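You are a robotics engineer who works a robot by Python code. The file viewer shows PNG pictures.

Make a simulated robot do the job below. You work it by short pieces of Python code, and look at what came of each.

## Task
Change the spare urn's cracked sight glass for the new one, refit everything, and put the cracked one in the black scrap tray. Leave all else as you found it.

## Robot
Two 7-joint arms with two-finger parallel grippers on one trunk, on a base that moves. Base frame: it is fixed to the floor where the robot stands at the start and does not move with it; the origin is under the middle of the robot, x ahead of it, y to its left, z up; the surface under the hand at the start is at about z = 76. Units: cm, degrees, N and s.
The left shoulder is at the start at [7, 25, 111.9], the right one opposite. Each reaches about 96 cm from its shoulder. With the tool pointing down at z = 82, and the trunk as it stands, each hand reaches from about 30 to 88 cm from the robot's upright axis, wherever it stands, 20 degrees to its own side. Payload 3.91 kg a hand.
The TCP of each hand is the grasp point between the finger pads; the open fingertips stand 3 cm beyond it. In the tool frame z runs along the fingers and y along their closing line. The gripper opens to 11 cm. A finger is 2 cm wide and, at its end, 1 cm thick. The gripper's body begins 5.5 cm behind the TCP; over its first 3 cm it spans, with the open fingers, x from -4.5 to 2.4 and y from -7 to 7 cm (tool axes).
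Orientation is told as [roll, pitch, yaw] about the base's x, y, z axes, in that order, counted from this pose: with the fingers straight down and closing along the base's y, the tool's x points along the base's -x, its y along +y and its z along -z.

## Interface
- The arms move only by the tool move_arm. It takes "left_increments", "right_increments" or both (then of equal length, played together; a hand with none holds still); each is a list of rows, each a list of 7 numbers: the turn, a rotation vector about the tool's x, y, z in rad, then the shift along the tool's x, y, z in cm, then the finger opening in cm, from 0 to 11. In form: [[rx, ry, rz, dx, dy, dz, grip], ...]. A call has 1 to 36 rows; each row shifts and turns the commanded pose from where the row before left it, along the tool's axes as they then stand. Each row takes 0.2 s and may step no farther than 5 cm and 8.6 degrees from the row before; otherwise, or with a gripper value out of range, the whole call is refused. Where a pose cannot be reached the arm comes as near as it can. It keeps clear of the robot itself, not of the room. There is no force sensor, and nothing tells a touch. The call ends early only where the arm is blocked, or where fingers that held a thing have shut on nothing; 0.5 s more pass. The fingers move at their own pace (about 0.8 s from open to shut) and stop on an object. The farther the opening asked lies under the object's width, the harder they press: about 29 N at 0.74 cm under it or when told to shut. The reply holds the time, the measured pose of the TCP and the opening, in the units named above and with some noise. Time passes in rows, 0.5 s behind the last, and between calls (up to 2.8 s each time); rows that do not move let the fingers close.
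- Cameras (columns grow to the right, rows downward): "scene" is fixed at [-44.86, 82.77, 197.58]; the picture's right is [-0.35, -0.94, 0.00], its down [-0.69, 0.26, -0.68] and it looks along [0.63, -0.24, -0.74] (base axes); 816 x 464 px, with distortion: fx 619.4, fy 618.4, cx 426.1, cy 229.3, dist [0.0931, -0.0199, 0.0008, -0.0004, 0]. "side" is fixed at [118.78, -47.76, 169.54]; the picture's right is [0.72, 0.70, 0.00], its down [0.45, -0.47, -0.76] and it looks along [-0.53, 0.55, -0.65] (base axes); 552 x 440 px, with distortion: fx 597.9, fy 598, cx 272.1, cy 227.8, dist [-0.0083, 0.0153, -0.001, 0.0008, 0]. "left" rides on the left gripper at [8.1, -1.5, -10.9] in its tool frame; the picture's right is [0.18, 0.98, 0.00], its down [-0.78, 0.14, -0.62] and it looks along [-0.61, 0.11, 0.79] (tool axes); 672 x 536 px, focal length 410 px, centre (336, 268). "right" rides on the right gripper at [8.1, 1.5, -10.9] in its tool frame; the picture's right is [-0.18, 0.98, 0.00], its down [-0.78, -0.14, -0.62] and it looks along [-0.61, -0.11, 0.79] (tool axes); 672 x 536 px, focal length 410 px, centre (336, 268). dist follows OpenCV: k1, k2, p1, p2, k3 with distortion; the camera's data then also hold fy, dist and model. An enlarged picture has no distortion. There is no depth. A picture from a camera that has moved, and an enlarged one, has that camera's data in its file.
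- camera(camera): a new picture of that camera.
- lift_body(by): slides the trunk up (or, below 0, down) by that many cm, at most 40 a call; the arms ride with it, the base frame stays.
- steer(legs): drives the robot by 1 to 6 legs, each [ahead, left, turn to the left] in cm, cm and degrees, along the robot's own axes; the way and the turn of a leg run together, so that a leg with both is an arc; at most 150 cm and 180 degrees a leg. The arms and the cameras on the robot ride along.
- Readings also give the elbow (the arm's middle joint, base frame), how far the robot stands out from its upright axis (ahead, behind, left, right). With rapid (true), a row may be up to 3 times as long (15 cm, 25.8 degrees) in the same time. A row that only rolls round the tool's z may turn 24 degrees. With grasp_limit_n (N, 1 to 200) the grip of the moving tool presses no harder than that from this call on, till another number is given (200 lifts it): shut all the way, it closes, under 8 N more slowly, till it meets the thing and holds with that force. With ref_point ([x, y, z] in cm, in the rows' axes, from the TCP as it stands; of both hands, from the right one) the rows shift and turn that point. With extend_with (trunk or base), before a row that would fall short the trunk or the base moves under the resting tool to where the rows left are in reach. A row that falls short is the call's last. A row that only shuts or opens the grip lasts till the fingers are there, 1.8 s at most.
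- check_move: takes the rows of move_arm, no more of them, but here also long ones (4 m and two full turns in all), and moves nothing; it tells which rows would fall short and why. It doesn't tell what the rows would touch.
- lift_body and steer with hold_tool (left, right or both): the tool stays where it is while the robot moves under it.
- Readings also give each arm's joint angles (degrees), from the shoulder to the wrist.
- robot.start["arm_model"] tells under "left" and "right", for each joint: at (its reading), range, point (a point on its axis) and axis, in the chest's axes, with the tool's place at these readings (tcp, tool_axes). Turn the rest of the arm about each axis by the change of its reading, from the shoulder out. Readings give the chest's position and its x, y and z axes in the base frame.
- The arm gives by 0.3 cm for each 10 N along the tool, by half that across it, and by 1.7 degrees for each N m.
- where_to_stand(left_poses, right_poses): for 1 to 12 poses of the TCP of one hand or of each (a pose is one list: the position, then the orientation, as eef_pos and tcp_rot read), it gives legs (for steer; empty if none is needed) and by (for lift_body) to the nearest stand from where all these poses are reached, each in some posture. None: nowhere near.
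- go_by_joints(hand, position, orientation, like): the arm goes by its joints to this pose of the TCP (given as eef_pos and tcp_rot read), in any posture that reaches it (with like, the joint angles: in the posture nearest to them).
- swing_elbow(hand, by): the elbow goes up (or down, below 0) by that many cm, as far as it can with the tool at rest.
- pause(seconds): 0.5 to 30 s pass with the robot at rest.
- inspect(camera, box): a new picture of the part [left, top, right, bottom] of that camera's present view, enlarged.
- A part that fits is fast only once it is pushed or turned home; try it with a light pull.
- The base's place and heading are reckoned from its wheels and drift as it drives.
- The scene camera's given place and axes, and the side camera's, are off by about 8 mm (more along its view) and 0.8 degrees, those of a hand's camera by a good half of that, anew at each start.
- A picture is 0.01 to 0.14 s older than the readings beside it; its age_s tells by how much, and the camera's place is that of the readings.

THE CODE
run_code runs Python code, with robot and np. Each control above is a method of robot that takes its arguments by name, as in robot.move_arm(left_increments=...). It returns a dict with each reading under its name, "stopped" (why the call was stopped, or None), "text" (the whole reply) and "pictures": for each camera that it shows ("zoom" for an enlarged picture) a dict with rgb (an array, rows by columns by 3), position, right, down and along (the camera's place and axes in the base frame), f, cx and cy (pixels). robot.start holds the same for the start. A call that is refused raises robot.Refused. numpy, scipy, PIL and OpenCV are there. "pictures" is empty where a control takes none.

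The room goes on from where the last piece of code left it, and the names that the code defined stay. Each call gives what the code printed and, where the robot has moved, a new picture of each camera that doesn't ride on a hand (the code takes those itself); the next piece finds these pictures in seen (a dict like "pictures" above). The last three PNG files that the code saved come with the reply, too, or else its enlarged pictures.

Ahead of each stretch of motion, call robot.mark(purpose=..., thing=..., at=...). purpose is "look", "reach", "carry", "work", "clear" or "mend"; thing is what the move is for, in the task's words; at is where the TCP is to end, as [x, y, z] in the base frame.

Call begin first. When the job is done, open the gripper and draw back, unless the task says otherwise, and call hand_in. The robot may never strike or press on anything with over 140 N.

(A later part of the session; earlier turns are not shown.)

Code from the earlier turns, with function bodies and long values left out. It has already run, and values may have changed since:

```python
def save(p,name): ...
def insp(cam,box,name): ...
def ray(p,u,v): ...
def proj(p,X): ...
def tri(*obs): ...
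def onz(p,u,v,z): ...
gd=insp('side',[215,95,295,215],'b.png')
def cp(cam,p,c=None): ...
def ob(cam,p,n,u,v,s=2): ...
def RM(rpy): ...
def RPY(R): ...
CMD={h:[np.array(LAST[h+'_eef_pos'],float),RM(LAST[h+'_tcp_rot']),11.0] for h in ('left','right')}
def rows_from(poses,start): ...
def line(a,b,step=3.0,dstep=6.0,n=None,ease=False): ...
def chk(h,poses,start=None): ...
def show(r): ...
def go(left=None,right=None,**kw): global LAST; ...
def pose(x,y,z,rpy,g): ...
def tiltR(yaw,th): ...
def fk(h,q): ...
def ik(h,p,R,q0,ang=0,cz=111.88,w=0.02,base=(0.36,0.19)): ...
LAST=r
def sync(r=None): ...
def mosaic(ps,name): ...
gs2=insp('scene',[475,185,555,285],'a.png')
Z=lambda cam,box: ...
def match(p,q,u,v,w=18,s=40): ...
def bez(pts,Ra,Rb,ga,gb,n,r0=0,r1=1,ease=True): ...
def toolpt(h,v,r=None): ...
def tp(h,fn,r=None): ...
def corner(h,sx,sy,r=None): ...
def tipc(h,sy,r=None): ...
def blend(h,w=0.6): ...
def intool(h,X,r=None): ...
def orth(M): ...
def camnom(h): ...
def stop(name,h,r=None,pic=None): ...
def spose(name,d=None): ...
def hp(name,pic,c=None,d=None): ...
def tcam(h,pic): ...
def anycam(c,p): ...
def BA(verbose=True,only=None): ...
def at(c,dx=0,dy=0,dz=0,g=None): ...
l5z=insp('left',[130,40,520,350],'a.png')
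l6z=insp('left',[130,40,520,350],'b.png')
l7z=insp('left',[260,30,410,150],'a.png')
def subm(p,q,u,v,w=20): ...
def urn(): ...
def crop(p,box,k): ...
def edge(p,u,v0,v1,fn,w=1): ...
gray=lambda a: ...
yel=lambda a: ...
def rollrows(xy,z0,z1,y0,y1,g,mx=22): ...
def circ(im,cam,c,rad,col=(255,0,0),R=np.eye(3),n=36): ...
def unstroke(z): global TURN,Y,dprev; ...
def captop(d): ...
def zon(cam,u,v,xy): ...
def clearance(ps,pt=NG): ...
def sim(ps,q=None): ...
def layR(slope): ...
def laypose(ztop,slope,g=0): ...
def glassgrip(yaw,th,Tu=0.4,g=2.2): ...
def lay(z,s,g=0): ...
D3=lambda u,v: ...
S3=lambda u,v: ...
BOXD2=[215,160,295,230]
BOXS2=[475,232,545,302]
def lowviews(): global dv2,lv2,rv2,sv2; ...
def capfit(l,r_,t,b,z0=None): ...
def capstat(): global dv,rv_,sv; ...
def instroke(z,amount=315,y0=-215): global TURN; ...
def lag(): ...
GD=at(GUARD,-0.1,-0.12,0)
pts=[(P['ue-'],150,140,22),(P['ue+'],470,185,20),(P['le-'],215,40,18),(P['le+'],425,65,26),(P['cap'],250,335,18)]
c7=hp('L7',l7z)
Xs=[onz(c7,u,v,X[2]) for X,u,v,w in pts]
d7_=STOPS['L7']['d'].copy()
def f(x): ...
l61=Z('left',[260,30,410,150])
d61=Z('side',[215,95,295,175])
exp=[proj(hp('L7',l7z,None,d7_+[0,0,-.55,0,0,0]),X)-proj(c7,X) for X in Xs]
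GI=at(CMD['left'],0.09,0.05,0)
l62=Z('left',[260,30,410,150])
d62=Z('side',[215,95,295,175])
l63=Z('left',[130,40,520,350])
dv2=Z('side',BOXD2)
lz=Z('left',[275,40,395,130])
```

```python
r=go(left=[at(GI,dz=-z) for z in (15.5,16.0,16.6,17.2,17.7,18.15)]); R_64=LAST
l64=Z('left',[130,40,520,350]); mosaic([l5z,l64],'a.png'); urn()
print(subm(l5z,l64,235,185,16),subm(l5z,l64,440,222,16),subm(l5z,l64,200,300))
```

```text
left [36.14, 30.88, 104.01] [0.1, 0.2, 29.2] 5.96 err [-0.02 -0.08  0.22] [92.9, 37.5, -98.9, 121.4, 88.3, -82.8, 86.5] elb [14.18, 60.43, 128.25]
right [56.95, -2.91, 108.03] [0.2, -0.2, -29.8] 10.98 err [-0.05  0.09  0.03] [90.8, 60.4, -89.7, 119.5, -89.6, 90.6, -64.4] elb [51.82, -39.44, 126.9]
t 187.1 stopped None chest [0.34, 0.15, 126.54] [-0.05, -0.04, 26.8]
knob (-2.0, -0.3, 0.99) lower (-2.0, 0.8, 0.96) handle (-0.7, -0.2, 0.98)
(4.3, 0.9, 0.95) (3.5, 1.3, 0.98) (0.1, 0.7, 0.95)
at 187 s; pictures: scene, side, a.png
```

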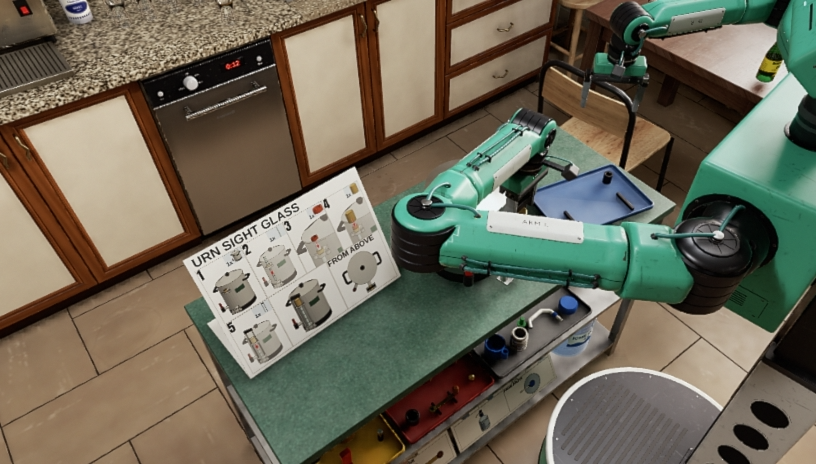

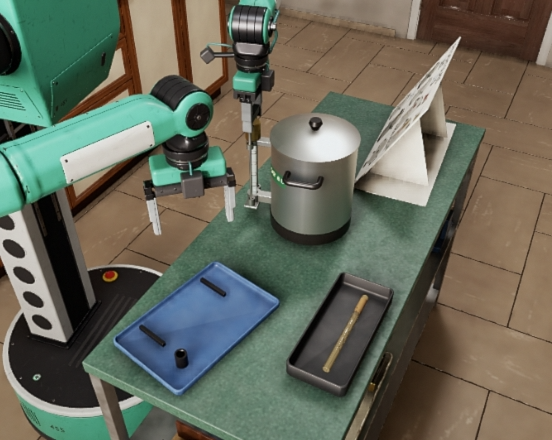

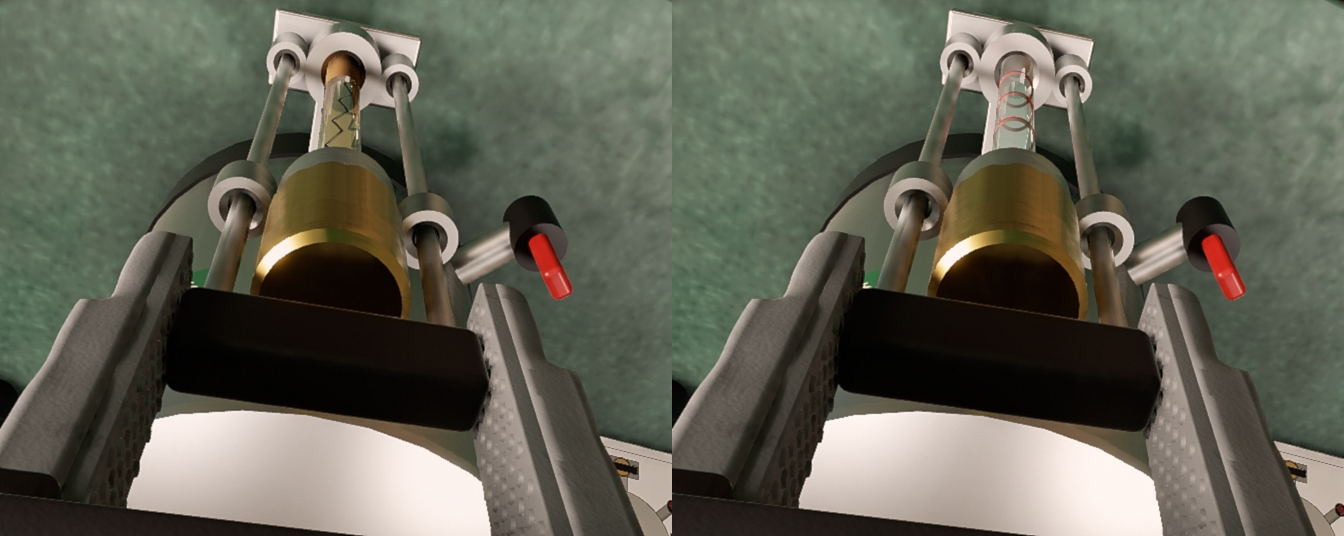

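```python
robot.mark(purpose='clear',thing='guard of the sight glass',at=[27,52,118])
c=at(GI,-0.04,0.06,-17.98)
ps=[c,at(c,g=7.4),at(c,dz=1.2,g=7.8),at(c,dz=3.4,g=8.2),at(c,dz=5.8,g=8.6)]
ps+=bez([ps[-1][0],ps[-1][0]+[-1,2,6],[27,52,118]],c[1],RM([0,0,10]),8.6,11,8)
r=go(left=ps[:2]); r=go(left=ps[2:])
fd_=Z('side',[215,95,295,215]); fs_=Z('scene',[475,185,555,285])
mosaic([crop(x,(200,10,360,440),2) for x in (gd,fd_)]+[crop(x,(300,20,500,459),2) for x in (gs2,fs_)],'a.png')
print('bar',subm(gd,fd_,268,65,25),'upper eye',subm(gd,fd_,259,188,12)); urn()
insp('side',[90,240,420,420],'b.png'); save(robot.camera(camera='left')['pictures']['left'],'c.png')
```

```text
left [36.06, 31.16, 103.93] [-0.2, 0.5, 29.2] 7.36 err [-0.06  0.14 -0.03] [92.8, 38.0, -98.9, 121.6, 88.3, -82.5, 86.2] elb [14.04, 60.81, 127.66]
right [57.0, -2.9, 107.99] [0.1, -0.2, -29.8] 10.98 err [ 0.    0.1  -0.01] [90.8, 60.4, -89.7, 119.5, -89.5, 90.6, -64.4] elb [52.11, -39.83, 126.92]
t 187.8 stopped None chest [0.48, 0.17, 126.5] [-0.05, -0.04, 26.8]
left [26.79, 51.94, 118.06] [0.1, -0.1, 10.0] 10.94 err [-0.21 -0.06  0.06] [105.6, 69.1, -90.2, 119.4, 101.8, -99.5, 34.6] elb [-7.72, 65.36, 130.85]
right [56.95, -2.83, 108.01] [0.1, -0.2, -29.8] 10.98 err [-0.05  0.17  0.01] [90.9, 60.4, -89.6, 119.4, -89.4, 90.8, -64.5] elb [51.8, -39.69, 126.57]
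t 191.2 stopped None chest [0.34, 0.22, 126.31] [-0.05, -0.04, 26.8]
bar (-2.8, 1.1, 0.94) upper eye (-2.4, 0.6, 0.95)
knob (-2.0, -0.3, 0.99) lower (-2.0, 0.8, 0.96) handle (-0.7, -0.2, 0.98)
at 191 s; pictures: scene, side, a.png, b.png, c.png
```

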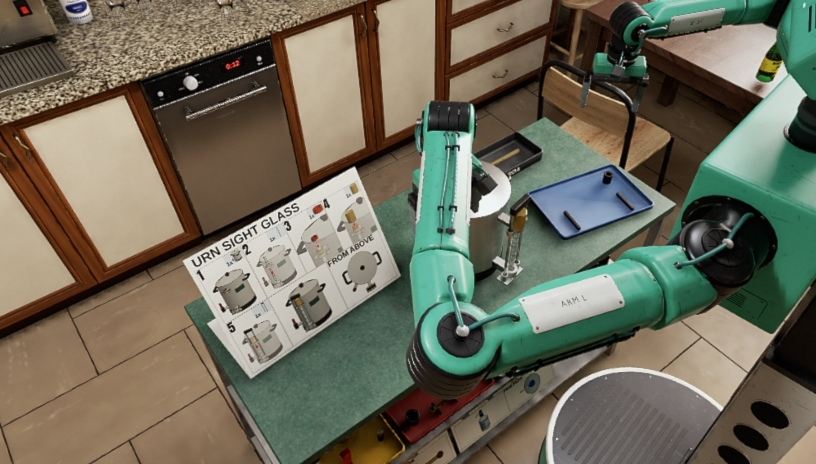

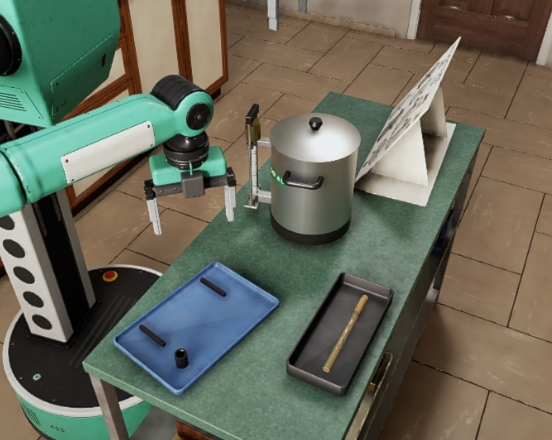

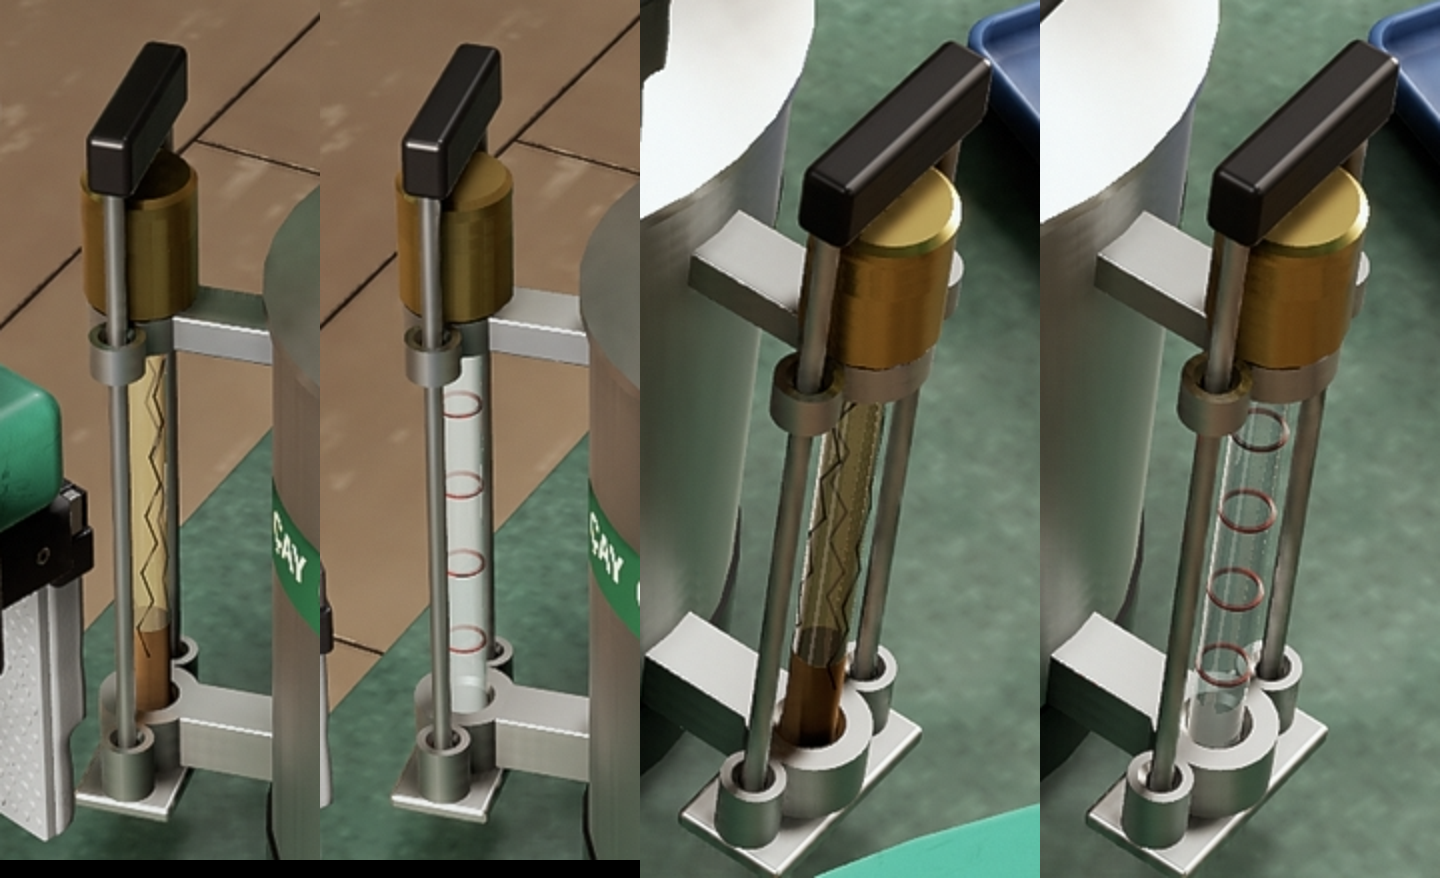

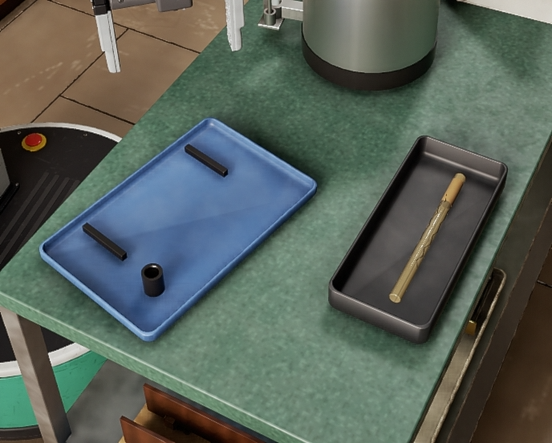

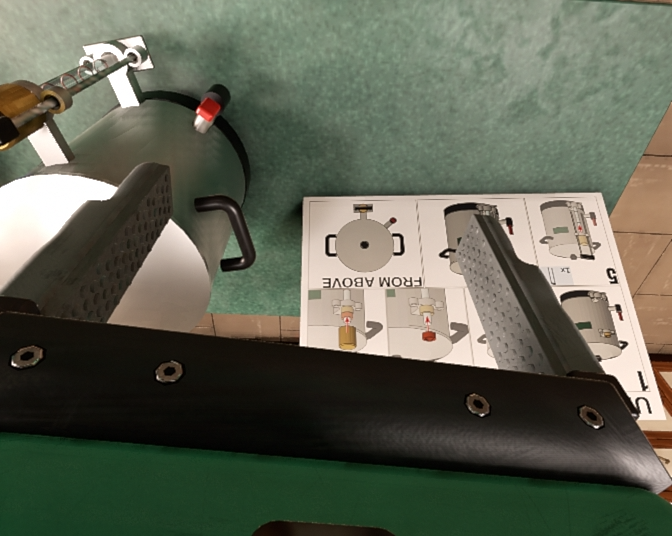

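Request:
hand_in()

```text
Handed in.
```

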